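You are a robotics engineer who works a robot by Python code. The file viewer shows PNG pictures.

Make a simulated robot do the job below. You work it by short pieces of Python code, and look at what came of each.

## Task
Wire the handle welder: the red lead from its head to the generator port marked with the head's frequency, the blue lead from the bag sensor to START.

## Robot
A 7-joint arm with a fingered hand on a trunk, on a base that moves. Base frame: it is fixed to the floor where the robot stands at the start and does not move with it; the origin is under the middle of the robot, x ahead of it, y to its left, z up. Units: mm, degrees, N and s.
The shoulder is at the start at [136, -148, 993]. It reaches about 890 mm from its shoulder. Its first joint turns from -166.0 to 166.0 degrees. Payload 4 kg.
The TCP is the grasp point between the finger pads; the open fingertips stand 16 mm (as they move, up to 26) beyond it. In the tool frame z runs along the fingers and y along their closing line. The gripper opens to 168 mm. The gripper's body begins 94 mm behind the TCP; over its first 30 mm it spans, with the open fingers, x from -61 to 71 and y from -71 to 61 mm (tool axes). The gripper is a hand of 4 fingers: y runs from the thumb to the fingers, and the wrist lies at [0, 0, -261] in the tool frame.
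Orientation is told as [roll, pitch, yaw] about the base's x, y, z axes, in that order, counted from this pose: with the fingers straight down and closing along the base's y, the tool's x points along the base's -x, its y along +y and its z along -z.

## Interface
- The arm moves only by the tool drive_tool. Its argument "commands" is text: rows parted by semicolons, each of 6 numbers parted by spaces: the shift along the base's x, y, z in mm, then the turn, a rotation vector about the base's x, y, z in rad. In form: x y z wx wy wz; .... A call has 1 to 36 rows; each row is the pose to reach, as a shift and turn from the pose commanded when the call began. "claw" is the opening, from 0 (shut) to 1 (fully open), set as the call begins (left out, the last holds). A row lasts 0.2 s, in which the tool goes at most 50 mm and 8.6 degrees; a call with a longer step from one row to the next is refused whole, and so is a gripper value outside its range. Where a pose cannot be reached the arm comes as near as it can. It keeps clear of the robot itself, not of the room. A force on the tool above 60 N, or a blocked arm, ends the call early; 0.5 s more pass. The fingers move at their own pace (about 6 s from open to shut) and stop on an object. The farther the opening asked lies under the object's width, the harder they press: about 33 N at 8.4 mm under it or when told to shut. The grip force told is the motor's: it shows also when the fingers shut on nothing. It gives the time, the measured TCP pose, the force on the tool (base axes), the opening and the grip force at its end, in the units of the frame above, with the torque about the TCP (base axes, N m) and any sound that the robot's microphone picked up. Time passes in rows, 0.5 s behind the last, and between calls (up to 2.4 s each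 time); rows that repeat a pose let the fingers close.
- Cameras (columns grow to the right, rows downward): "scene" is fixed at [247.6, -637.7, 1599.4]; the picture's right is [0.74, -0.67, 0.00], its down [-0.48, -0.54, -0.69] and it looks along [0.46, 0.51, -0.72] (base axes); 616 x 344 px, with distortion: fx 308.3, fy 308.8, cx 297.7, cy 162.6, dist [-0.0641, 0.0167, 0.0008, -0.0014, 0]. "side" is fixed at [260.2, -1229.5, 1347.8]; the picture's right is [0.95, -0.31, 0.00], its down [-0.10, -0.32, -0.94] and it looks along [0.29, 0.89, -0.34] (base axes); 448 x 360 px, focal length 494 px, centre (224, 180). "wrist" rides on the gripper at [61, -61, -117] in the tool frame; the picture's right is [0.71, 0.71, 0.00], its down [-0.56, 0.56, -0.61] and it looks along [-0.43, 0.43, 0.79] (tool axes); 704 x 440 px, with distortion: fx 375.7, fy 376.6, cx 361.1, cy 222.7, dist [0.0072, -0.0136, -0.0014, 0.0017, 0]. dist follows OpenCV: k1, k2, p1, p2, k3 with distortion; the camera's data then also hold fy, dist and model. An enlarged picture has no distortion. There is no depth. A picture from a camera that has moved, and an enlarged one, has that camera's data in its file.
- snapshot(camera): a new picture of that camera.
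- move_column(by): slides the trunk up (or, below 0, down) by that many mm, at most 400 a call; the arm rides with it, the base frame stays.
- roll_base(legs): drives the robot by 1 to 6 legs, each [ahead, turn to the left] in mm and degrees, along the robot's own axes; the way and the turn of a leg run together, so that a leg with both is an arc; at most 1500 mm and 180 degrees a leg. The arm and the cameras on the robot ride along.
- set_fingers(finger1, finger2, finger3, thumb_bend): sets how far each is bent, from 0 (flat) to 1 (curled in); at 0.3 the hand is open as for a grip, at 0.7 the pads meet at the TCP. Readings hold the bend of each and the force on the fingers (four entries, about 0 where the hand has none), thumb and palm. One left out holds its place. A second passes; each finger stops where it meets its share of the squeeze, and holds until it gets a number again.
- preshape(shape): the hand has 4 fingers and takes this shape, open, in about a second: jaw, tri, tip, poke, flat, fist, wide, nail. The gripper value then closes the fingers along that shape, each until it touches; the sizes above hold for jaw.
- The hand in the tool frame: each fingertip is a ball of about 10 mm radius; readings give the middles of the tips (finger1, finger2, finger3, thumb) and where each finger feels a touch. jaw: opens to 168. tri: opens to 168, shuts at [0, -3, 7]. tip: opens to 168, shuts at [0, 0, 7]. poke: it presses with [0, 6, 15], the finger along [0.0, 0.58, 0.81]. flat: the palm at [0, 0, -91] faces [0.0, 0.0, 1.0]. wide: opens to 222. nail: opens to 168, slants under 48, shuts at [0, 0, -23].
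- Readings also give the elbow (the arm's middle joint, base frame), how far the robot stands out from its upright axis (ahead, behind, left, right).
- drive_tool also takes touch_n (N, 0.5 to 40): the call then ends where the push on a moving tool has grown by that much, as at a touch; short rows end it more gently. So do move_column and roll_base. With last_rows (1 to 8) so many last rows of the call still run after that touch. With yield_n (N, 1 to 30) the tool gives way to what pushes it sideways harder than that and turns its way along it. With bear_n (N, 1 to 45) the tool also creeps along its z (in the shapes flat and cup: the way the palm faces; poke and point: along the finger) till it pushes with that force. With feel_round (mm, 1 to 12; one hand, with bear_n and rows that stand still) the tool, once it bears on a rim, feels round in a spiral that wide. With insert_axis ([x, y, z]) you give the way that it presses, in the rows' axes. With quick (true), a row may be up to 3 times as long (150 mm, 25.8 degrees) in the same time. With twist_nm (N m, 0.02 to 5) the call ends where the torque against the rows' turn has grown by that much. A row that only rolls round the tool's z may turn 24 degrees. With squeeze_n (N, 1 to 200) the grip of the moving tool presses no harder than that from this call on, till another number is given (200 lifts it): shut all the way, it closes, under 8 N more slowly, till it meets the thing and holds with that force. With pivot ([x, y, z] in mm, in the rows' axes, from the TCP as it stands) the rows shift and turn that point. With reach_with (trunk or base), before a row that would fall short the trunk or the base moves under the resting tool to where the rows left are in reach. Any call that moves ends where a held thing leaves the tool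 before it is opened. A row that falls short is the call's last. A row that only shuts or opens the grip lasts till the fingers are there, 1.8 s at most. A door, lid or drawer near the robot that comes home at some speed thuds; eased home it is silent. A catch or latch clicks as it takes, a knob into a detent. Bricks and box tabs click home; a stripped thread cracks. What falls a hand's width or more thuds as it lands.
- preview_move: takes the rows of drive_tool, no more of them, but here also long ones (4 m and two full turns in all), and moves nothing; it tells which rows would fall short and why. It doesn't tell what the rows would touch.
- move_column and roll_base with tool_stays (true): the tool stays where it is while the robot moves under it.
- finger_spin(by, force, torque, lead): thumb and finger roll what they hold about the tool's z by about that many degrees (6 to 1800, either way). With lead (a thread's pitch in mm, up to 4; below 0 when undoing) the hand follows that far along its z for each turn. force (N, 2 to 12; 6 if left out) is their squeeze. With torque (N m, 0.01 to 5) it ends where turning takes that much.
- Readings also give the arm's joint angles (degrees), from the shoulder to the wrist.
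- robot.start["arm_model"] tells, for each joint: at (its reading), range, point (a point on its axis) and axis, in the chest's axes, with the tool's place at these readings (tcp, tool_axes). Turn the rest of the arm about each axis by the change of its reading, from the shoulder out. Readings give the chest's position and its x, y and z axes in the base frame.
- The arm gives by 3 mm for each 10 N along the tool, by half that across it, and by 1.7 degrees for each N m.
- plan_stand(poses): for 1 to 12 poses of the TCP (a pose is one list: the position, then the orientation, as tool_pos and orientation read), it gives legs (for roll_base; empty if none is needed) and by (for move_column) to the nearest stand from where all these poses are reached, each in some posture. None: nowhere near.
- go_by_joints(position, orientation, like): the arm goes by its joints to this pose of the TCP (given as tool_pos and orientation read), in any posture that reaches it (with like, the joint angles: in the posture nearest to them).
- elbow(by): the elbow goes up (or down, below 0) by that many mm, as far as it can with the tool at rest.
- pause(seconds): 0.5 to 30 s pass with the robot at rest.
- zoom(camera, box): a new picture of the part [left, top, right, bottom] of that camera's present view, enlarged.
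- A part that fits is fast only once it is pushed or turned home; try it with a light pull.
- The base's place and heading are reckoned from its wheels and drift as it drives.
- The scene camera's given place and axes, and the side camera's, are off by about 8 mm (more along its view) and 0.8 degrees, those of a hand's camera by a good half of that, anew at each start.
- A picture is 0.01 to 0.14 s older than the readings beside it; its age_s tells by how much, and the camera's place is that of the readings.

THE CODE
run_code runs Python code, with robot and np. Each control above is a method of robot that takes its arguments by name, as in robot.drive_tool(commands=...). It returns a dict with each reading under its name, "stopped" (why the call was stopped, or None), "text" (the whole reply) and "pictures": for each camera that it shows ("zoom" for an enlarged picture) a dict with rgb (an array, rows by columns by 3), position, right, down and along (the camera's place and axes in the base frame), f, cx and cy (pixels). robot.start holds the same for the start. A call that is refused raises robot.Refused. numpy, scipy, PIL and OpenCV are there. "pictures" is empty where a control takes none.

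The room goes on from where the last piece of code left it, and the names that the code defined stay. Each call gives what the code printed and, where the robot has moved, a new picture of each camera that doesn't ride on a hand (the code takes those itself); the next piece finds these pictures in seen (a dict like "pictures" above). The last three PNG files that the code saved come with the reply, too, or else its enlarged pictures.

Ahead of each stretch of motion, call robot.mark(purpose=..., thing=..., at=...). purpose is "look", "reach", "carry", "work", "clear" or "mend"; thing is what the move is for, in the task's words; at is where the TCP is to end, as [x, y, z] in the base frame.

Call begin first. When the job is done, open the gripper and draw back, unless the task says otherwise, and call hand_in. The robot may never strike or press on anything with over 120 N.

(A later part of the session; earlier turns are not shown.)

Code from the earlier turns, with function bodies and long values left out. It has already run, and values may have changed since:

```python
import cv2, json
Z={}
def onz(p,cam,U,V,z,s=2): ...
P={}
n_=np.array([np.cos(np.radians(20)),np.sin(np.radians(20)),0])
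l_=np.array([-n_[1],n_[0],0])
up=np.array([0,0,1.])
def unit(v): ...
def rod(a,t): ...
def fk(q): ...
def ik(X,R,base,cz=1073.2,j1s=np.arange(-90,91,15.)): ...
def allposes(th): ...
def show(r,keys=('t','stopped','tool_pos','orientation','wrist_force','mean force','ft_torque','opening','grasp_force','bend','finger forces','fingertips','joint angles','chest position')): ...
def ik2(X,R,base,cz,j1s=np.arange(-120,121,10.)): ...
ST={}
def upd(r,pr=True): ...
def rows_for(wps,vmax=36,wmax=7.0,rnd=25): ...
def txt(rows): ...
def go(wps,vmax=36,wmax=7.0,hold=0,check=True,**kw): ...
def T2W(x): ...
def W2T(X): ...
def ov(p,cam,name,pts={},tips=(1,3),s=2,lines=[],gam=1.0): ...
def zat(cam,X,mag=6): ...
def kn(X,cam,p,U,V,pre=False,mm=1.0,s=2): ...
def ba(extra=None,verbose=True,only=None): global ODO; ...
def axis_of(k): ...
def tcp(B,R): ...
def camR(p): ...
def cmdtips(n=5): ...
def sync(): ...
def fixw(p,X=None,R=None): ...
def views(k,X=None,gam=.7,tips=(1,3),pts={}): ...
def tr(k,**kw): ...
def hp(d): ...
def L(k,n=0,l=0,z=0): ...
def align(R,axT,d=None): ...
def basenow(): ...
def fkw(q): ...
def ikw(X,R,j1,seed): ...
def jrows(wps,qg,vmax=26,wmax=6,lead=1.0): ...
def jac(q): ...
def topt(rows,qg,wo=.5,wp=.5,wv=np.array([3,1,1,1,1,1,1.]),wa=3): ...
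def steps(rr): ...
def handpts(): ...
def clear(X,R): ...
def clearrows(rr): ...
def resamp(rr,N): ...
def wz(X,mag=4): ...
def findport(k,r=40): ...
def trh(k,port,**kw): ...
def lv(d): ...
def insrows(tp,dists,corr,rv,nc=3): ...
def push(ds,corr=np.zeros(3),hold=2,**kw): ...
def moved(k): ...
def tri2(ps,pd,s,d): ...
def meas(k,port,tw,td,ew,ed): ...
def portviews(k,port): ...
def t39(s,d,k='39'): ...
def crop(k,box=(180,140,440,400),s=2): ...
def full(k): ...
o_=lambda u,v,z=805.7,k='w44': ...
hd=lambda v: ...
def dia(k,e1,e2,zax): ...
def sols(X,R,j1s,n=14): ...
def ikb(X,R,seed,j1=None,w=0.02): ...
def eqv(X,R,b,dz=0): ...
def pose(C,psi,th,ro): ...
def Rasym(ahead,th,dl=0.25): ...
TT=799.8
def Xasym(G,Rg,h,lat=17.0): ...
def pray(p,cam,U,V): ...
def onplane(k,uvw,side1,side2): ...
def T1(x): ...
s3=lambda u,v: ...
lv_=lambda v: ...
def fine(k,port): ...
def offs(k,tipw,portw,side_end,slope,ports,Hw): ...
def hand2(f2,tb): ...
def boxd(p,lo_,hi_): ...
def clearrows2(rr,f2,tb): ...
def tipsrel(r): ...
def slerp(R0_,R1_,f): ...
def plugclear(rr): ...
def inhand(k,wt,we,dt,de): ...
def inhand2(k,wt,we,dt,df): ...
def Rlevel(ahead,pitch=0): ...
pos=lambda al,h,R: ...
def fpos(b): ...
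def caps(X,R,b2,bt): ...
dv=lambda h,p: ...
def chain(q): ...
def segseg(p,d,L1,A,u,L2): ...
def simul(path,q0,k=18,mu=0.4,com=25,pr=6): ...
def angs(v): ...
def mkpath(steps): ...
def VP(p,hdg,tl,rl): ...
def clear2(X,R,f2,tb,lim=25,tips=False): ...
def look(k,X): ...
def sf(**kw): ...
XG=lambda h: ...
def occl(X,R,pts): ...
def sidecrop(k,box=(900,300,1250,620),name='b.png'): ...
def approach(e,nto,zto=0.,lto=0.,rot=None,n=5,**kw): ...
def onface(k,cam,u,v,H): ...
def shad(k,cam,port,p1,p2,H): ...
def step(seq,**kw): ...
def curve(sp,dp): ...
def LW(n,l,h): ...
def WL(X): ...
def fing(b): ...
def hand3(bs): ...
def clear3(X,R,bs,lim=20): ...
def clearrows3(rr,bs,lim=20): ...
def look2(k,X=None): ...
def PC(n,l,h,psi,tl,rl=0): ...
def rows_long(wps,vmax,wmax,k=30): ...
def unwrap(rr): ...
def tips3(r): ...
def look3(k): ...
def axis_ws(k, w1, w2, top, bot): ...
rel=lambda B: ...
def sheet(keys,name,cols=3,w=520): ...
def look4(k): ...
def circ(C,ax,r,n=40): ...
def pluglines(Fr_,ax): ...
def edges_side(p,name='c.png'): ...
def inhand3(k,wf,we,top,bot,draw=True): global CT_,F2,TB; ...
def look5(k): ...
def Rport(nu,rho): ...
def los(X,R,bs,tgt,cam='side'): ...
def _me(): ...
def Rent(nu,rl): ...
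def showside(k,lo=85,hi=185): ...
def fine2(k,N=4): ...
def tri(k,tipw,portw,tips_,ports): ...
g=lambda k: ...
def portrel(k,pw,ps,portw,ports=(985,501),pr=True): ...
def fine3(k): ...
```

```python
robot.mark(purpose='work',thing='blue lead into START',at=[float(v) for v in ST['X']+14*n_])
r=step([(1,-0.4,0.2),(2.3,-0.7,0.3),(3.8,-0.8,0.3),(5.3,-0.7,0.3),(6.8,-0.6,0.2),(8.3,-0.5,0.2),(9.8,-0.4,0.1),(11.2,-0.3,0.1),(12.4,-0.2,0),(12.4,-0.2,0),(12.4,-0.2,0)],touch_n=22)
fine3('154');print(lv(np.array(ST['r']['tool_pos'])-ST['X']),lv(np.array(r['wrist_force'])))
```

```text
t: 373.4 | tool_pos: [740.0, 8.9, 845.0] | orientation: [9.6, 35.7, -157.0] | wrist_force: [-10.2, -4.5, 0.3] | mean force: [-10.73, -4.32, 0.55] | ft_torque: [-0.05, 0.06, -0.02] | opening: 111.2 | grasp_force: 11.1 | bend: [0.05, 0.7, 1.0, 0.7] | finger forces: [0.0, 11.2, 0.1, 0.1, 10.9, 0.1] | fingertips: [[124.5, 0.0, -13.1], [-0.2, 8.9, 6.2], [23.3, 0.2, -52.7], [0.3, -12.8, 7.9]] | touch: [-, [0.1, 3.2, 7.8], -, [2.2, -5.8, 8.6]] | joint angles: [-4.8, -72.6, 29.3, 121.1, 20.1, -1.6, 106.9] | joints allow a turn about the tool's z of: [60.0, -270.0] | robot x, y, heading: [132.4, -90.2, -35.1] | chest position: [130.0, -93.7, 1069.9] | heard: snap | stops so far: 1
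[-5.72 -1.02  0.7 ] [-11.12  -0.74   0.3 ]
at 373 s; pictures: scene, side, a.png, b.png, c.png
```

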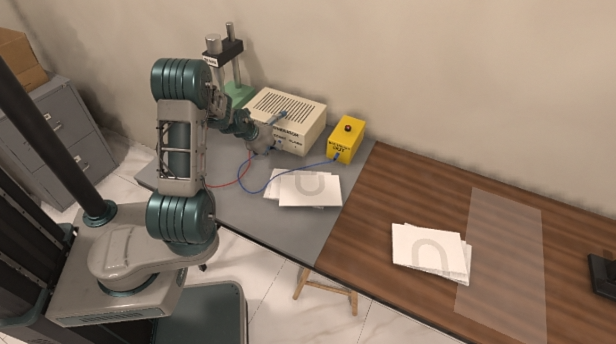

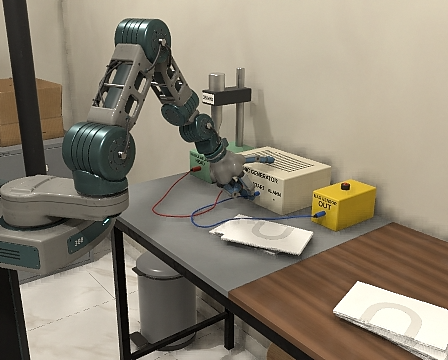

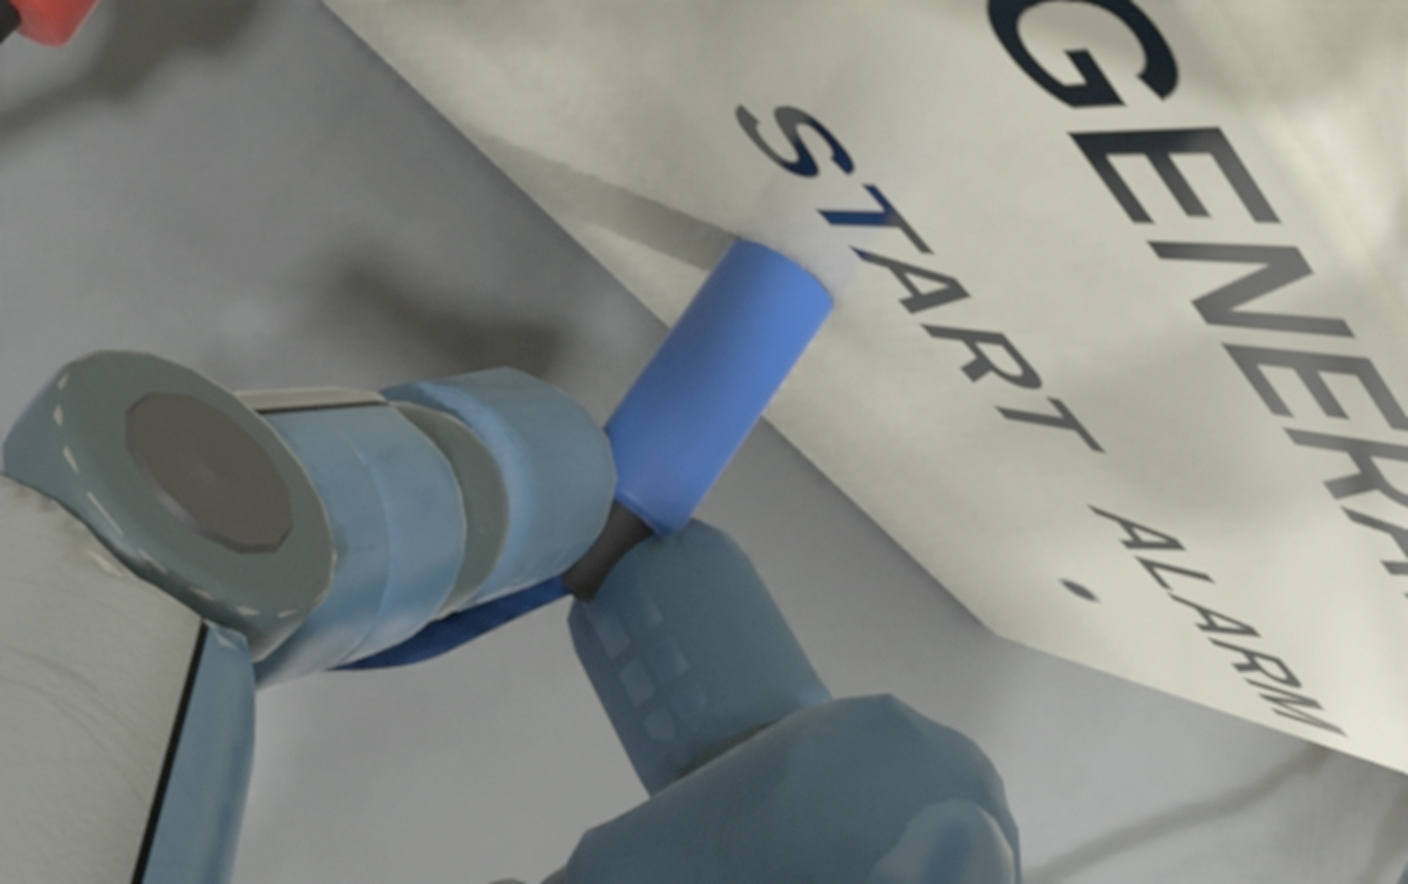

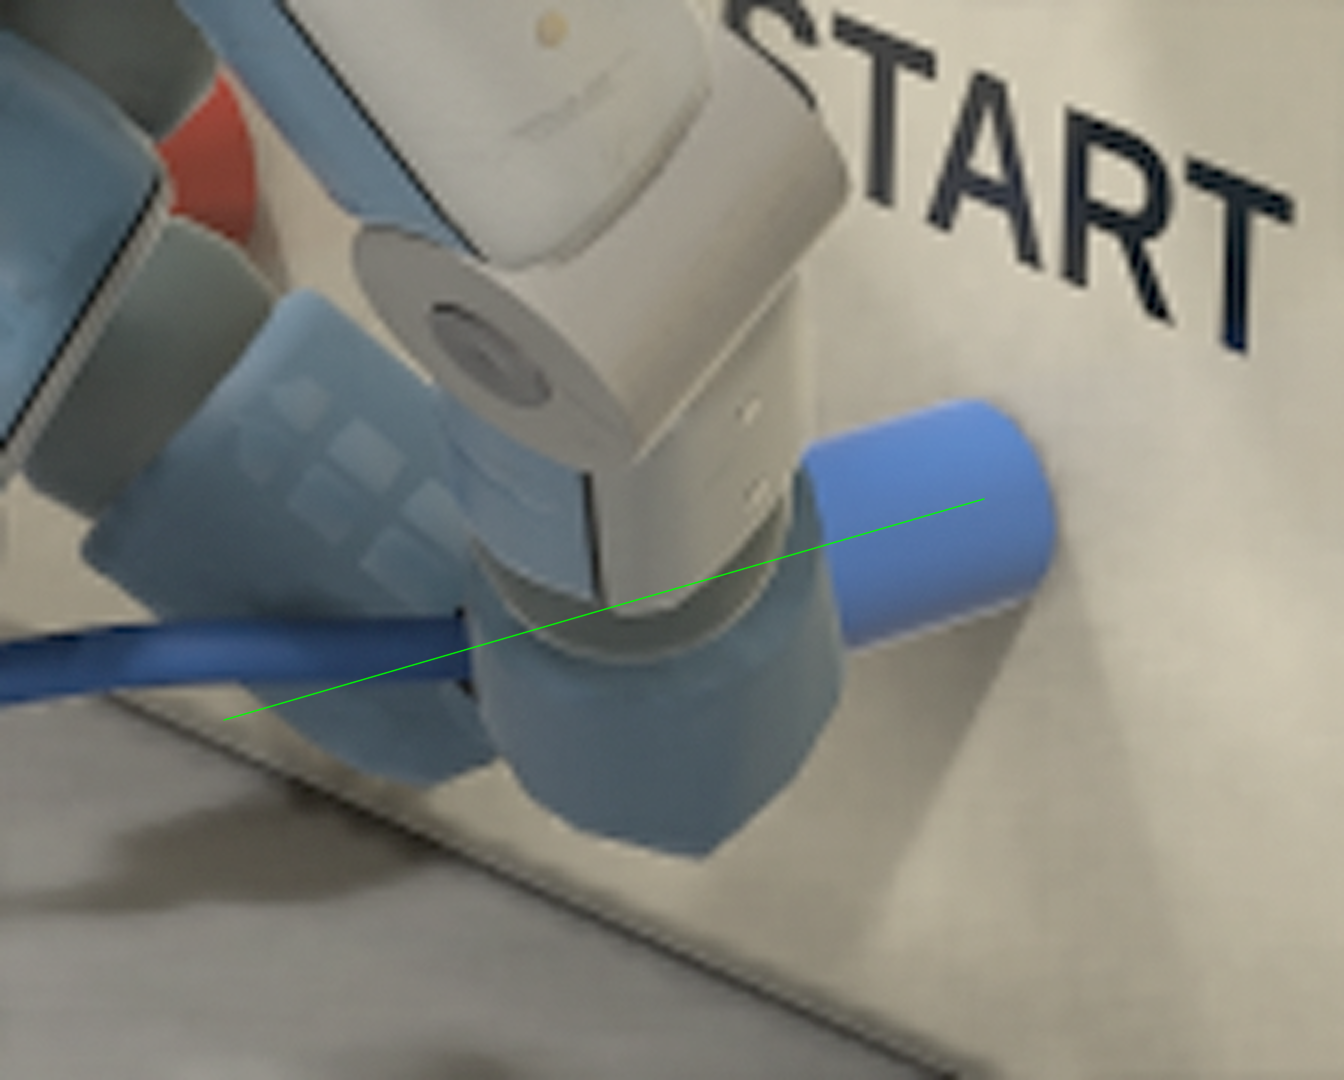

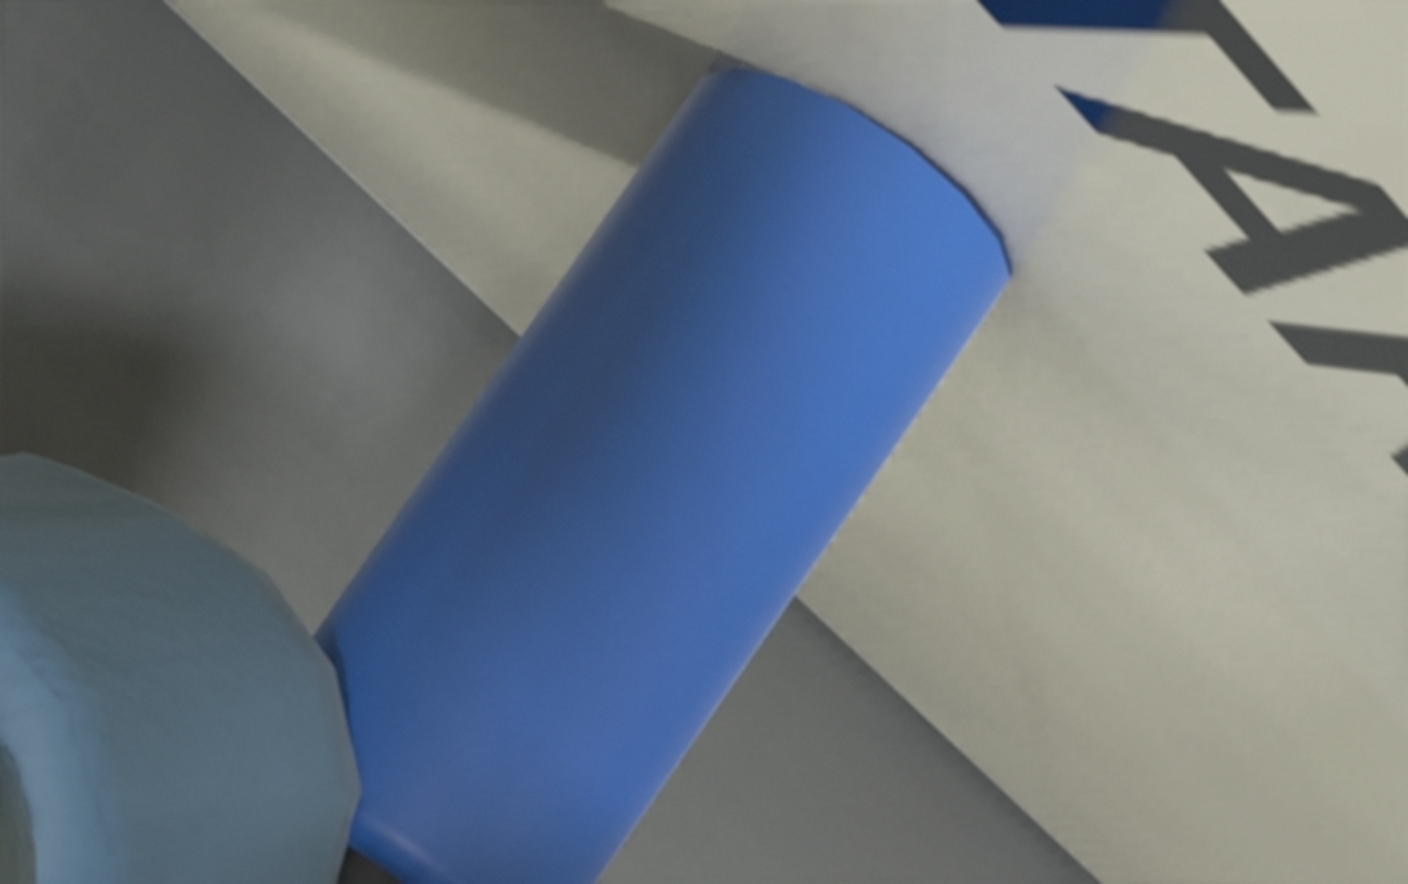

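```python
robot.mark(purpose='work',thing='blue lead in START, light pull',at=[float(v) for v in ST['X']-8*n_])
r=step([(-1.8,-0.2,0),(-4,-0.6,0),(-6,-0.9,0),(-7.3,-1.1,0),(-8,-1.2,0),(-8,-1.2,0),(-8,-1.2,0)])
fine3('155');print(lv(np.array(ST['r']['tool_pos'])-ST['X']),lv(np.array(r['mean force'])))
```

```text
t: 374.9 | tool_pos: [738.7, 8.8, 844.0] | orientation: [9.5, 36.1, -156.9] | wrist_force: [2.7, 0.7, 0.4] | mean force: [2.12, 1.12, 0.64] | ft_torque: [0.03, -0.01, -0.02] | opening: 111.2 | grasp_force: 7.3 | bend: [0.05, 0.7, 1.0, 0.7] | finger forces: [0.0, 7.8, 0.1, 0.0, 7.4, 0.0] | fingertips: [[124.5, 0.0, -13.1], [-0.2, 8.9, 6.2], [23.3, 0.2, -52.7], [0.3, -12.8, 7.9]] | touch: [-, [1.2, 1.8, 7.3], -, [1.2, -4.6, 9.5]] | joint angles: [-4.4, -73.2, 29.0, 122.0, 20.4, -2.8, 107.5] | joints allow a turn about the tool's z of: [60.0, -280.0] | robot x, y, heading: [132.4, -90.3, -35.1] | chest position: [132.0, -91.5, 1069.9] | stops so far: 1
[ 0.88  0.49 -0.14] [2.38 0.33 0.64]
at 375 s; pictures: scene, side, a.png, b.png, c.png
```

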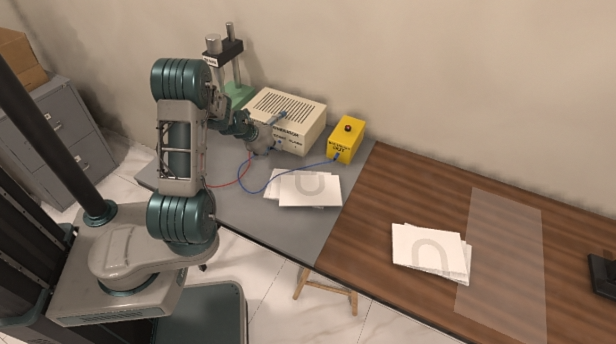

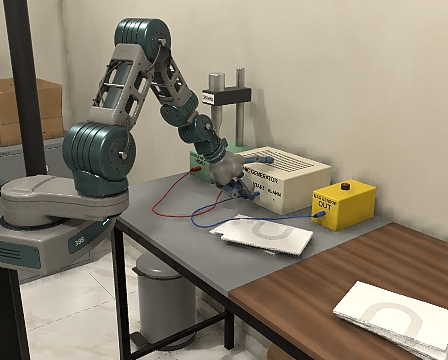

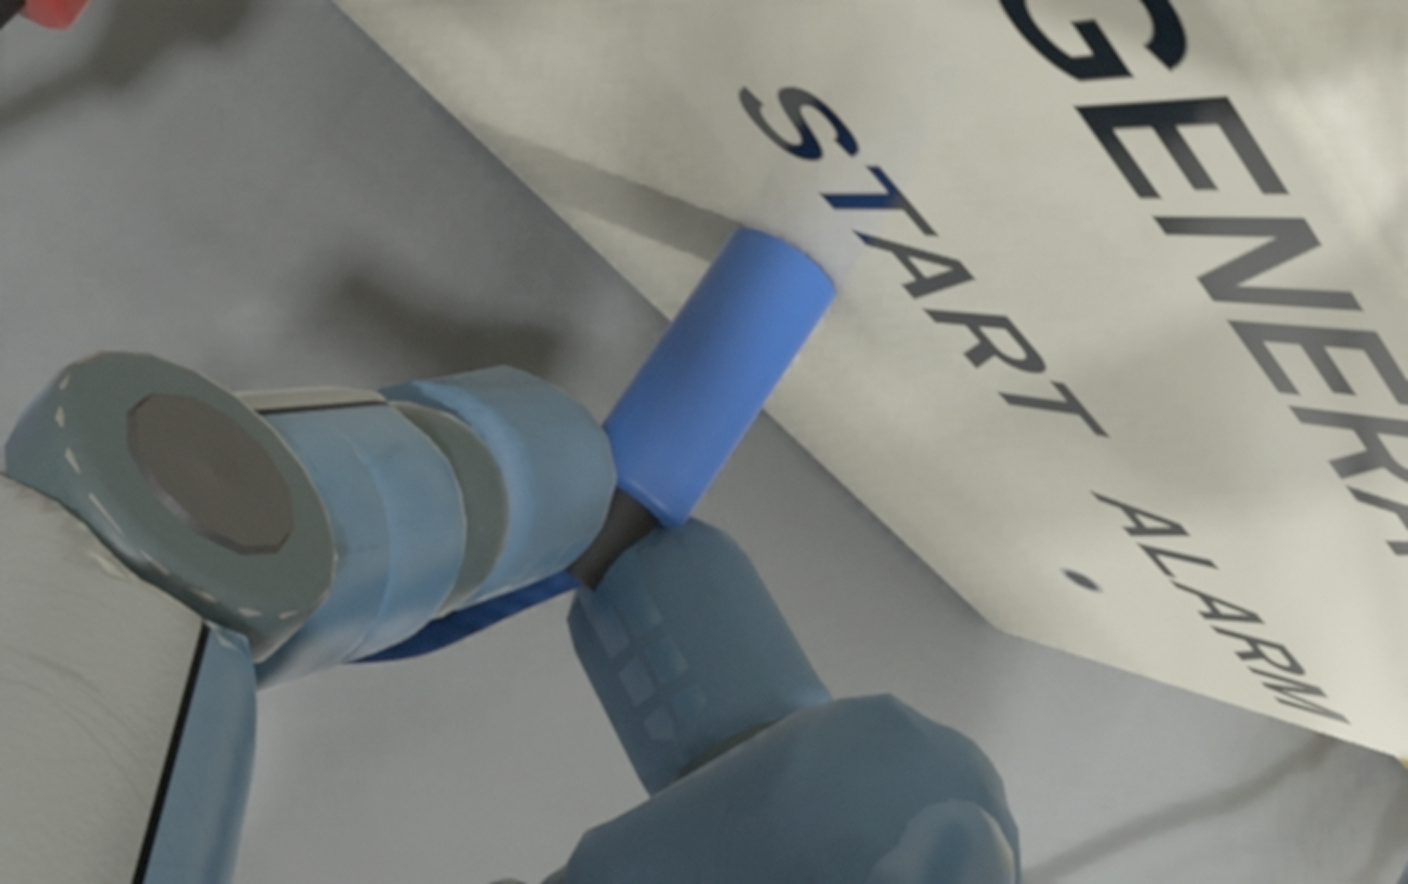

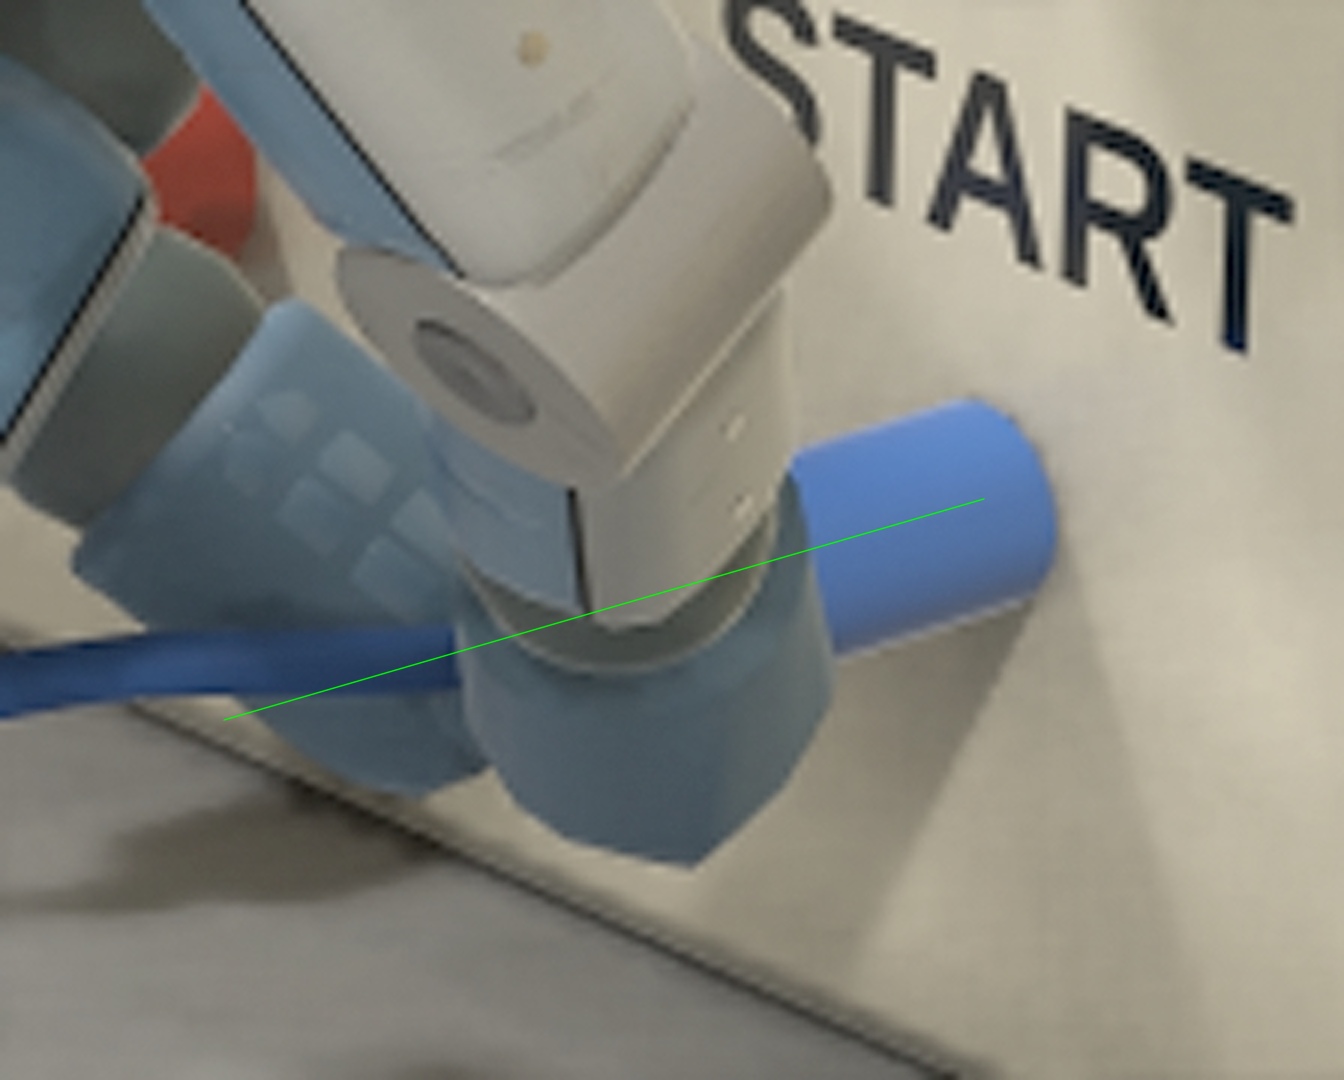

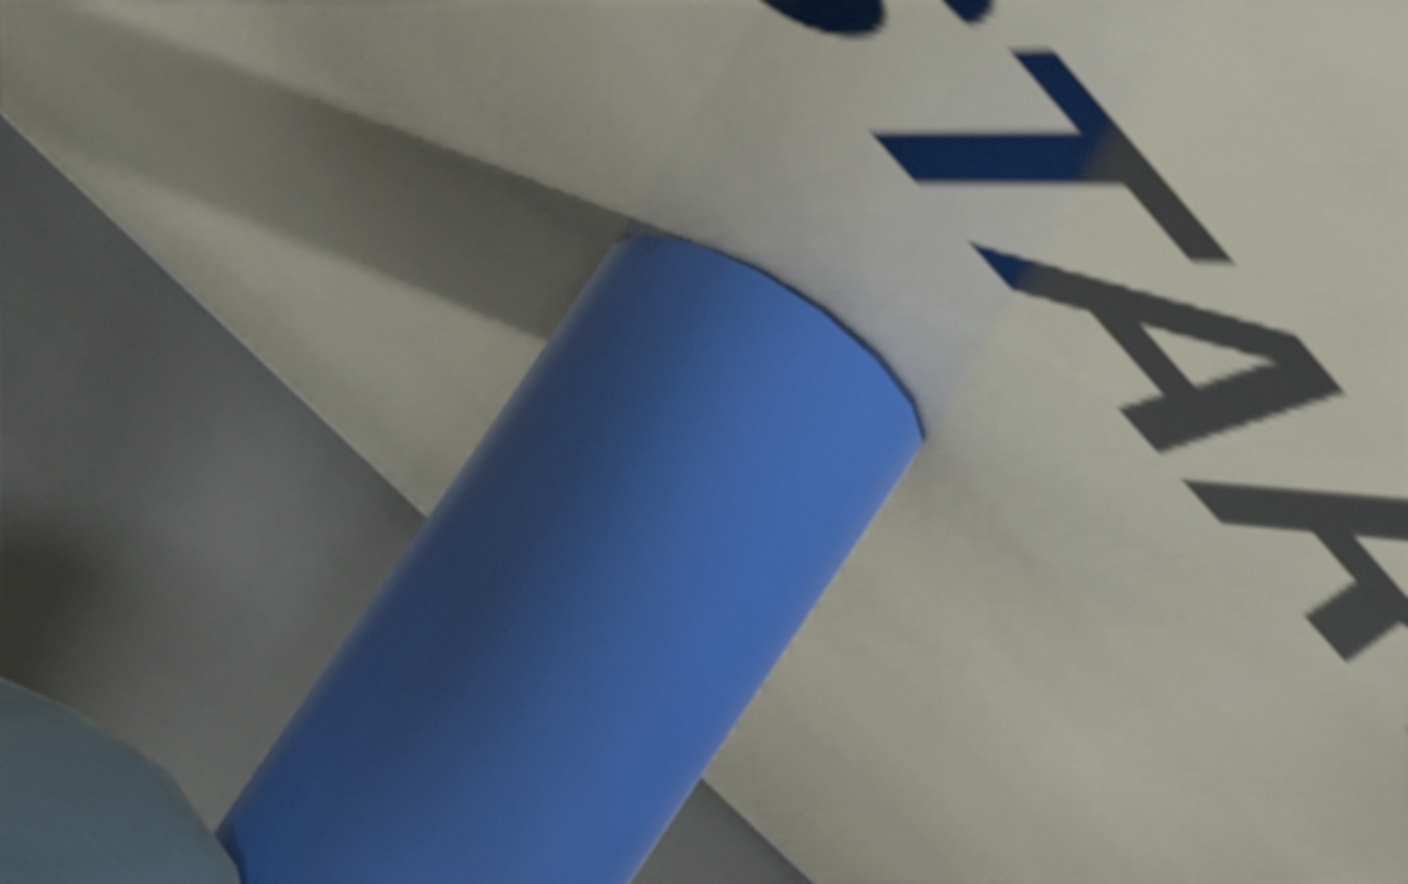

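```python
X1=ST['X']+95*up-25*n_;Xe,Re=PC(-135,-85,250,-5,15)
w1=[(ST['X']+30*up-3*n_,ST['R']),(X1,slerp(ST['R'],Re,.3))]
rr=rows_for(w1,20,4);print(len(rr),clearrows3(rr,(.025,.635,1,.635),lim=25),clear3(*w1[-1],(.3,.3,0,.3),lim=60))
pv=robot.preview_move(commands=txt(rows_for(w1+[(Xe,Re)],30,5)))['text'];print(pv[:60]);assert pv.startswith('every')
robot.mark(purpose='clear',thing='blue lead',at=[float(v) for v in Xe])
r=sf(finger2=0.64,thumb_bend=0.635)
assert max(r['finger forces'])<1
r=go(w1,vmax=20,wmax=4);sync()
if r['stopped'] is None and np.linalg.norm(r['wrist_force'])<2.5:
    pw=robot.snapshot(camera='wrist')['pictures']['wrist'];cv2.imwrite('a.png',cv2.resize(np.asarray(pw['rgb'])[:,:,::-1],None,fx=2,fy=2))
zz=zat('side',LW(-70,-60,70),4);ov(zz,'side','b.png',tips=(),s=3,gam=.8)
```

```text
7 {'gen': (14.4, 'f1tip', 0), 'redplug': (23.8, 'th', 0)} {'gen': (50.8, 'thtip')}
every row is in reach
fingertips at the last pose, as now be
{'finger2': 0.64, 'thumb_bend': 0.635} t 376.1 bend [0.05, 0.64, 1.0, 0.63] F [0.0, 0.0, 0.0, 0.0, 0.0, 0.1] f2 [-0.3 22.4  7.2] th [  0.1 -24.8   7.2] f3 [ 23.3   0.2 -52.7] dist 47.2 []
t: 378.0 | tool_pos: [714.8, -0.4, 939.6] | orientation: [6.2, 30.2, -159.7] | wrist_force: [0.8, 0.5, -0.1] | ft_torque: [-0.01, 0.02, 0.0] | opening: 112.9 | grasp_force: 0.0 | bend: [0.05, 0.64, 1.0, 0.63] | finger forces: [0.0, 0.1, 0.0, 0.0, 0.0, 0.0] | fingertips: [[124.5, 0.0, -13.1], [-0.3, 22.4, 7.2], [23.3, 0.2, -52.7], [0.7, -24.3, 6.7]] | joint angles: [-4.3, -71.7, 10.7, 119.7, 17.4, 22.1, 101.7] | joints allow a turn about the tool's z of: [70.0, -270.0] | robot x, y, heading: [132.4, -90.2, -35.1] | chest position: [131.8, -91.5, 1069.8] | stops so far: 1
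at 378 s; pictures: scene, side, a.png, b.png
```

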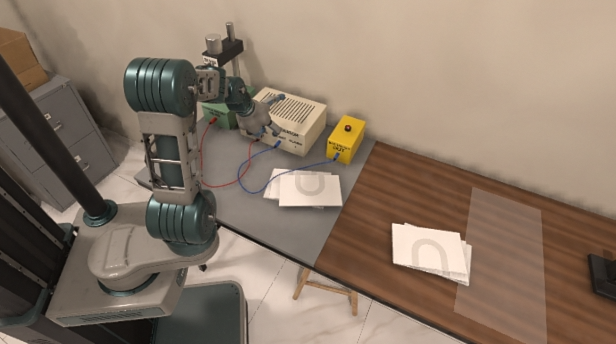

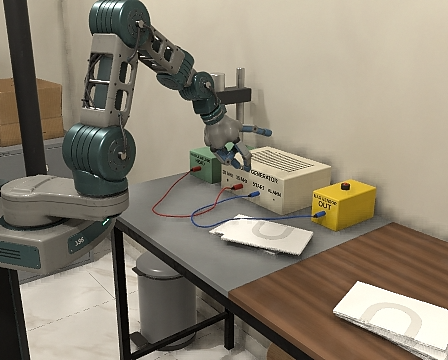

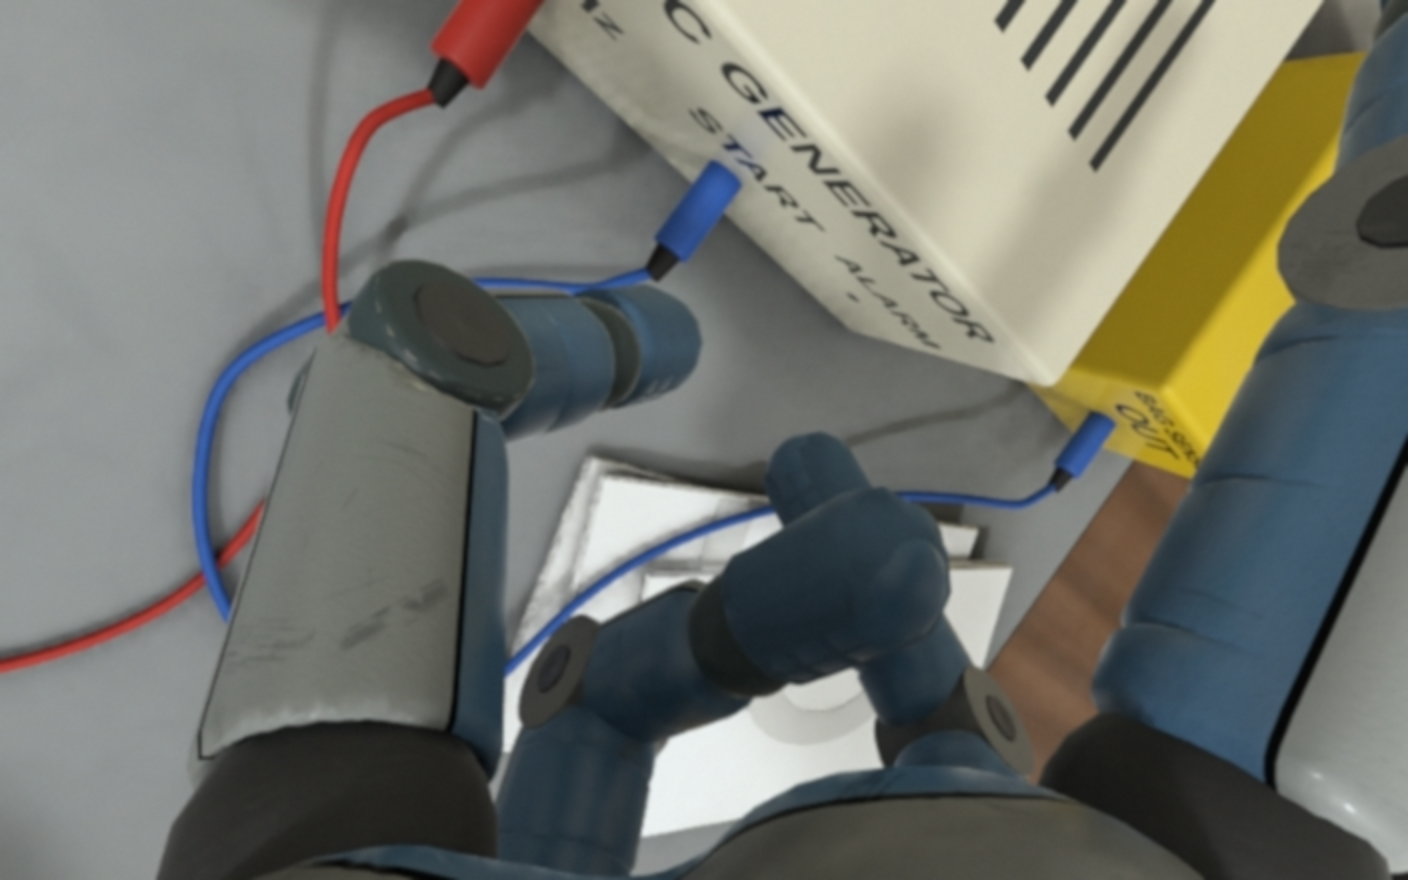

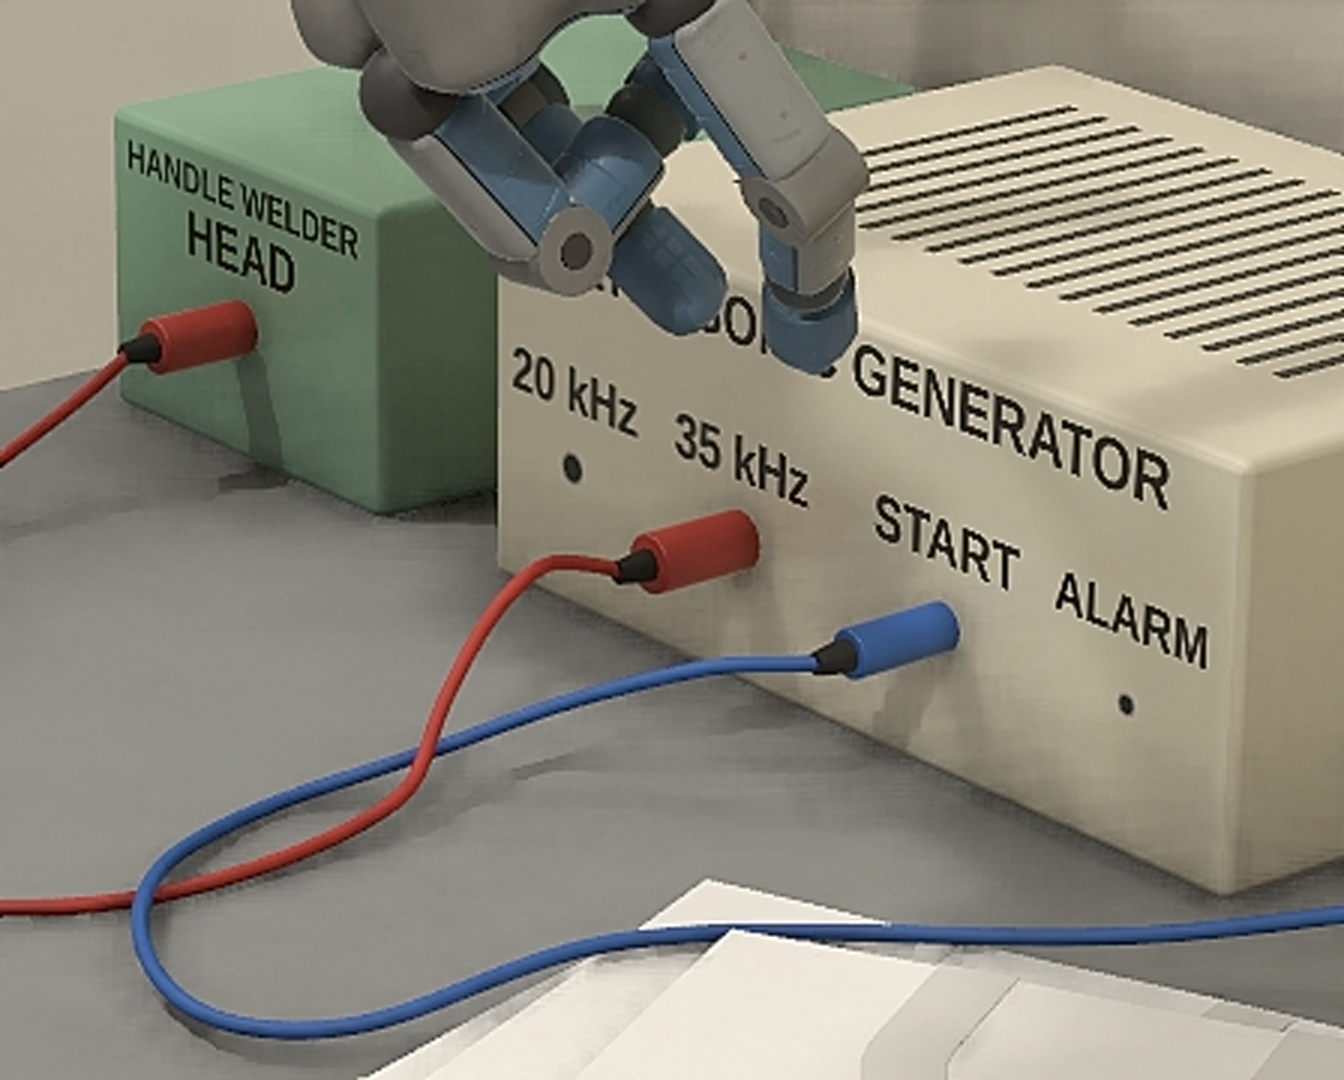

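```python
rr=rows_for([(Xe,Re)],22,4);print(len(rr),clearrows3(rr,(.3,.3,.3,.3),lim=50),clearrows3(rr,(0,.3,0,.3),lim=50))
robot.mark(purpose='clear',thing='blue lead',at=[float(v) for v in Xe])
r=go([(Xe,Re)],vmax=22,wmax=4,claw=1.0);sync()
print(list(P.keys()))
for k in ('head','k35','start','out'):
    if k in P: Z['E'+k]=zat('side',P[k]-12*n_+8*up,18);Z['S'+k]=zat('scene',P[k]-12*n_+8*up,18)
sheet(['Ehead','Ek35','Estart','Eout'],'a.png',cols=2,w=640);sheet(['Shead','Sk35','Sstart','Sout'],'b.png',cols=2,w=640)
ims=[]
for cam,box,s_ in (('scene',(130,10,490,290),2),('side',(80,60,448,340),2)):
    p0=robot.start['pictures'][cam];p1=robot.snapshot(camera=cam)['pictures'][cam]
    ims.append(np.hstack([cv2.resize(np.asarray(p['rgb'])[box[1]:box[3],box[0]:box[2],::-1],(720,560),interpolation=cv2.INTER_CUBIC) for p in (p0,p1)]))
cv2.imwrite('c.png',np.vstack(ims))
```

```text
9 {} {}
t: 380.1 | tool_pos: [652.3, -33.6, 1057.6] | orientation: [0.1, 15.0, -165.0] | wrist_force: [-0.4, -0.6, 0.1] | ft_torque: [0.01, -0.03, 0.05] | opening: 167.8 | grasp_force: 0.1 | bend: [0.3, 0.3, 0.3, 0.3] | finger forces: [0.0, 0.0, 0.1, 0.0, 0.1, 0.0] | fingertips: [[94.3, 0.5, 7.5], [0.5, 92.9, 7.2], [-94.2, 0.1, 7.1], [0.1, -94.5, 7.5]] | joint angles: [-4.5, -65.1, -2.9, 105.0, 11.3, 63.3, 98.6] | joints allow a turn about the tool's z of: [70.0, -270.0] | robot x, y, heading: [132.4, -90.2, -35.1] | chest position: [131.7, -91.5, 1069.8] | stops so far: 1
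['alarm', 'b1e', 'b1t', 'b2e', 'b2t', 'head', 'k20', 'k35', 'out', 'r1e', 'r1t', 'r2e', 'r2t', 'start', 'b2tw', 'b2ew', 'b1ew']
at 380 s; pictures: scene, side, a.png, b.png, c.png
```

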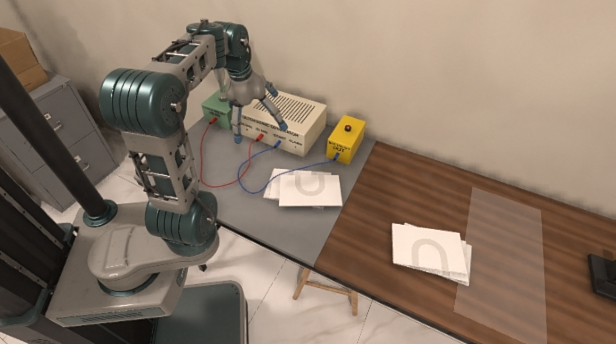

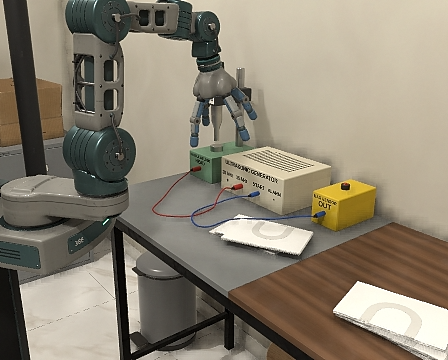

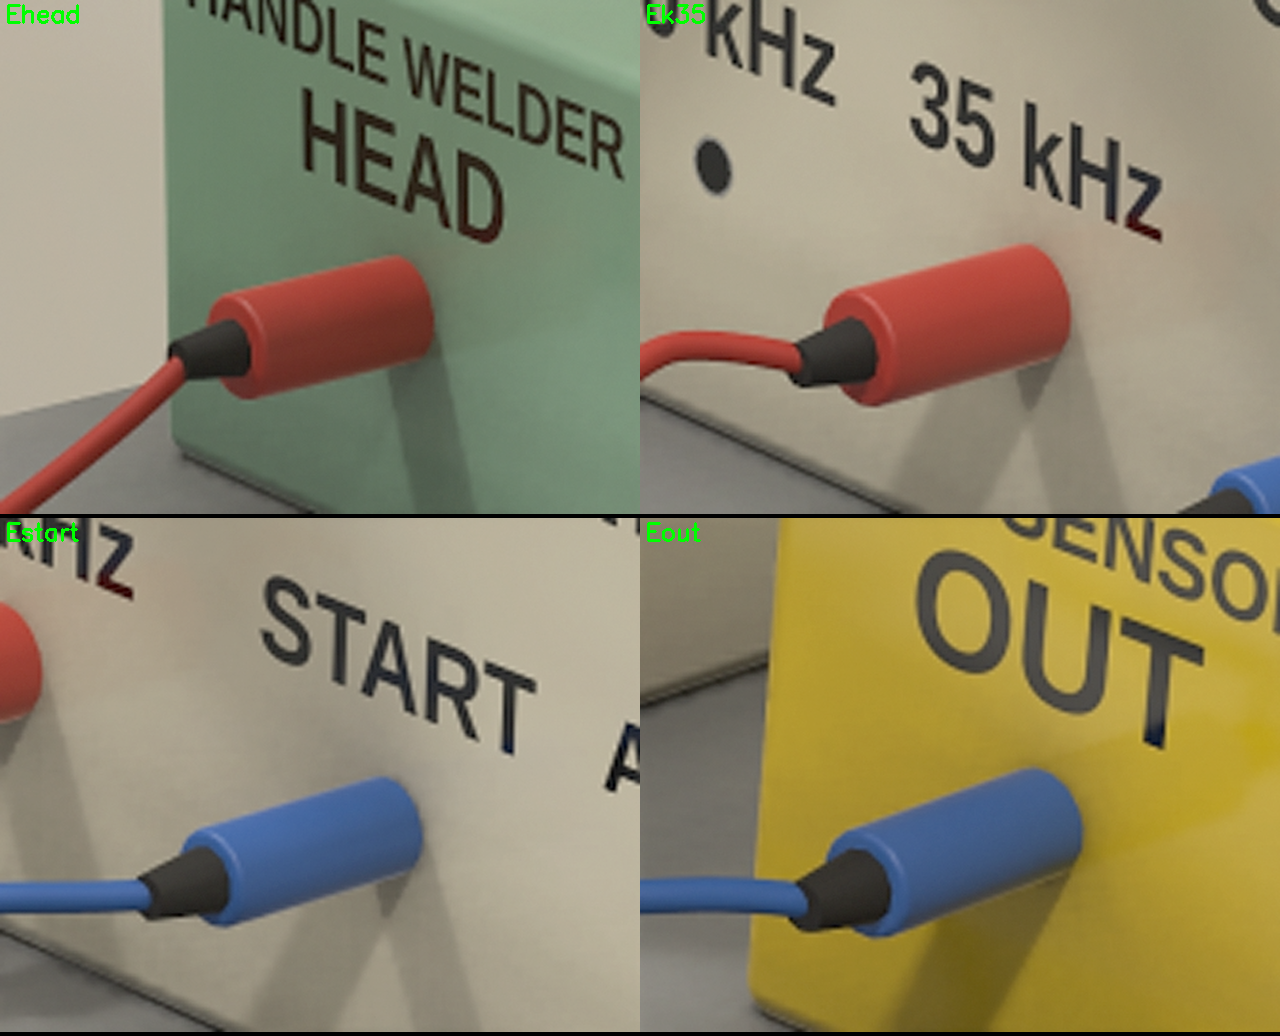

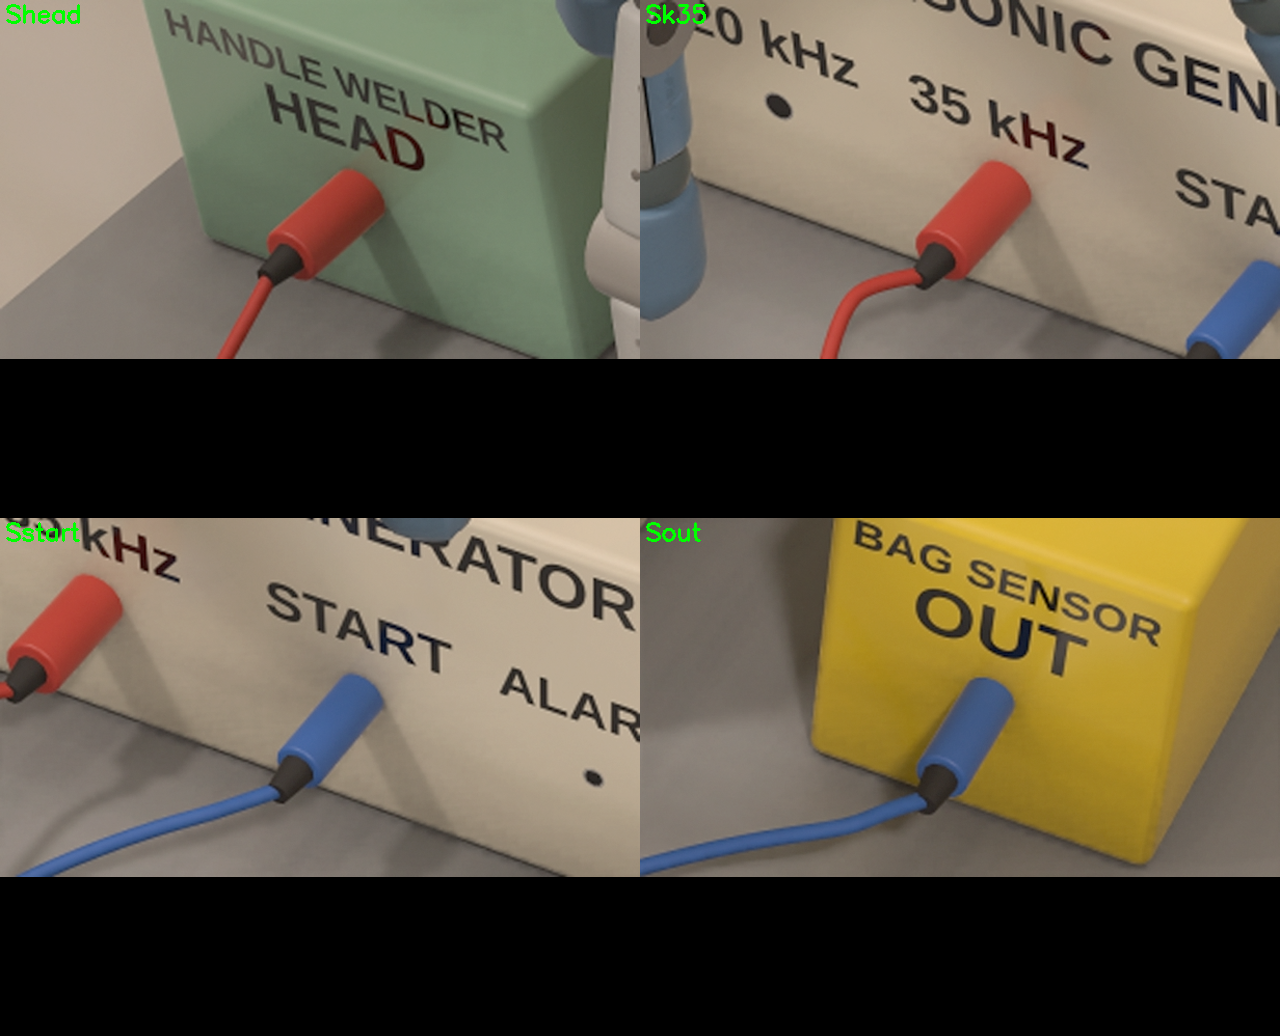

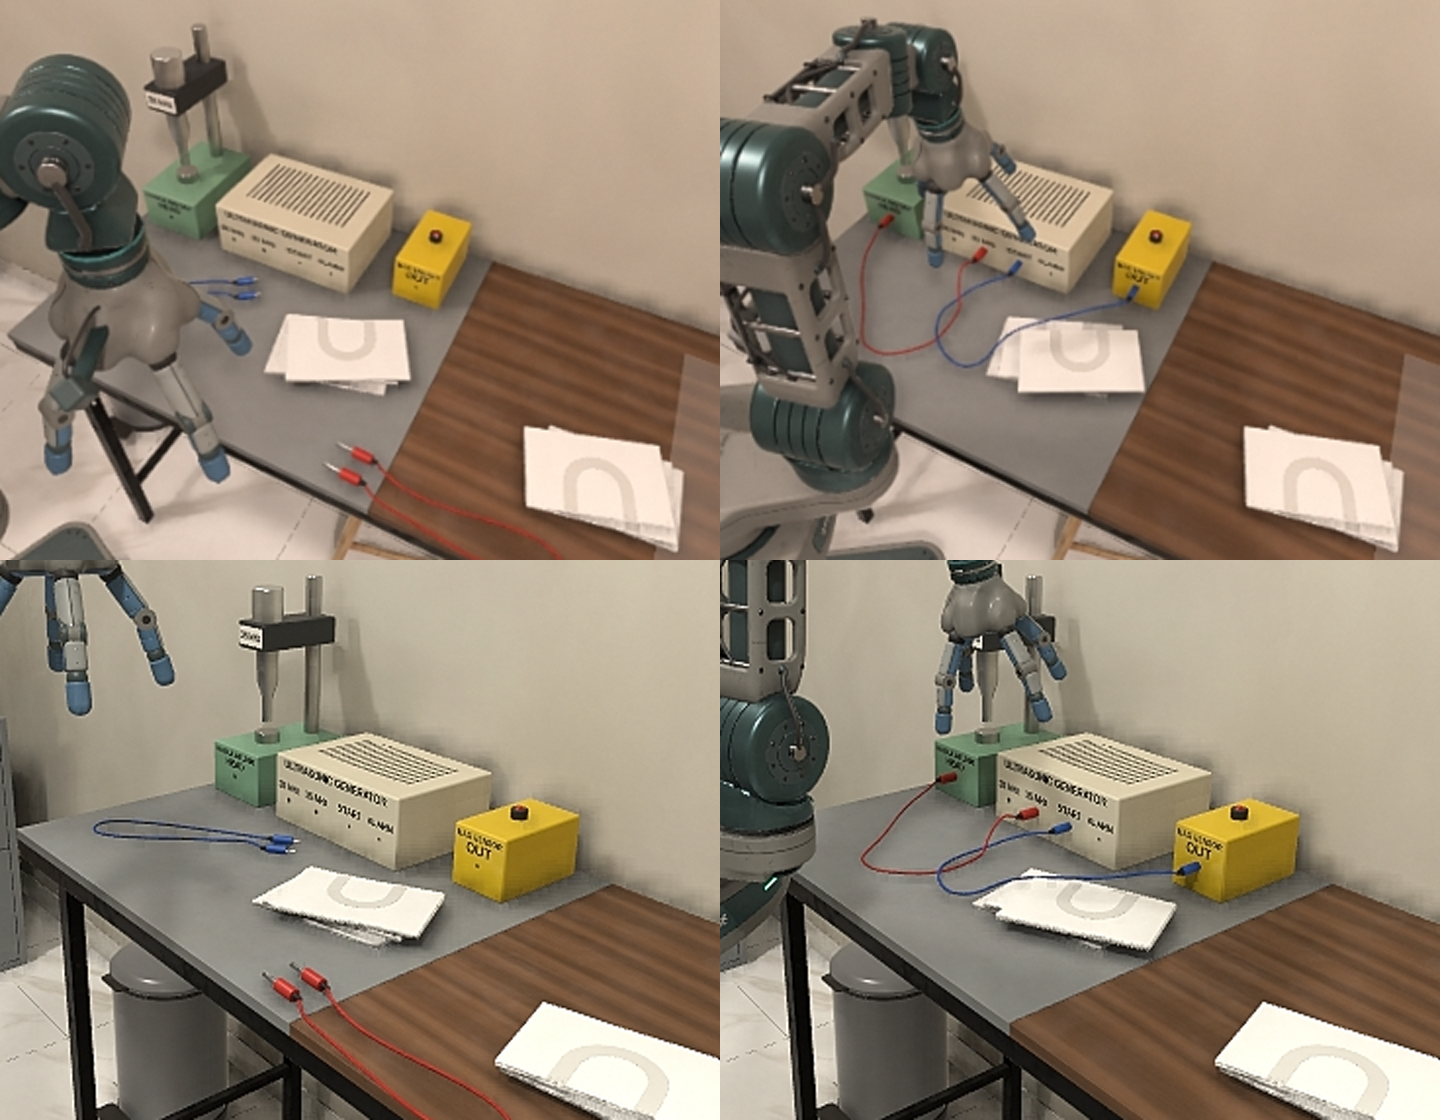

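```python
p1=robot.snapshot(camera='scene')['pictures']['scene']
c0=np.array([onz(p1,'scene',260+u,20+v,TT+17) for u,v in ((289,313),(404,320),(411,381),(286,381))])
c1=np.array([onz(p1,'scene',260+u,20+v,TT+17) for u,v in ((300,323),(418,329),(426,392),(298,392))])
print(np.round(np.linalg.norm(c1-c0,axis=1),1),'middle %.1f mm'%np.linalg.norm((c1-c0).mean(0)),'turn %.1f'%(hd(c1[2]-c1[3])-hd(c0[2]-c0[3])),'edge',np.linalg.norm(c0[2]-c0[3]))
```

```text
[30.9 30.4 30.3 29. ] middle 30.1 mm turn -0.0 edge 197.25938116993012
at 380 s; pictures: none, as the robot has not moved
```

Request:
hand_in()

```text
Handed in.
```

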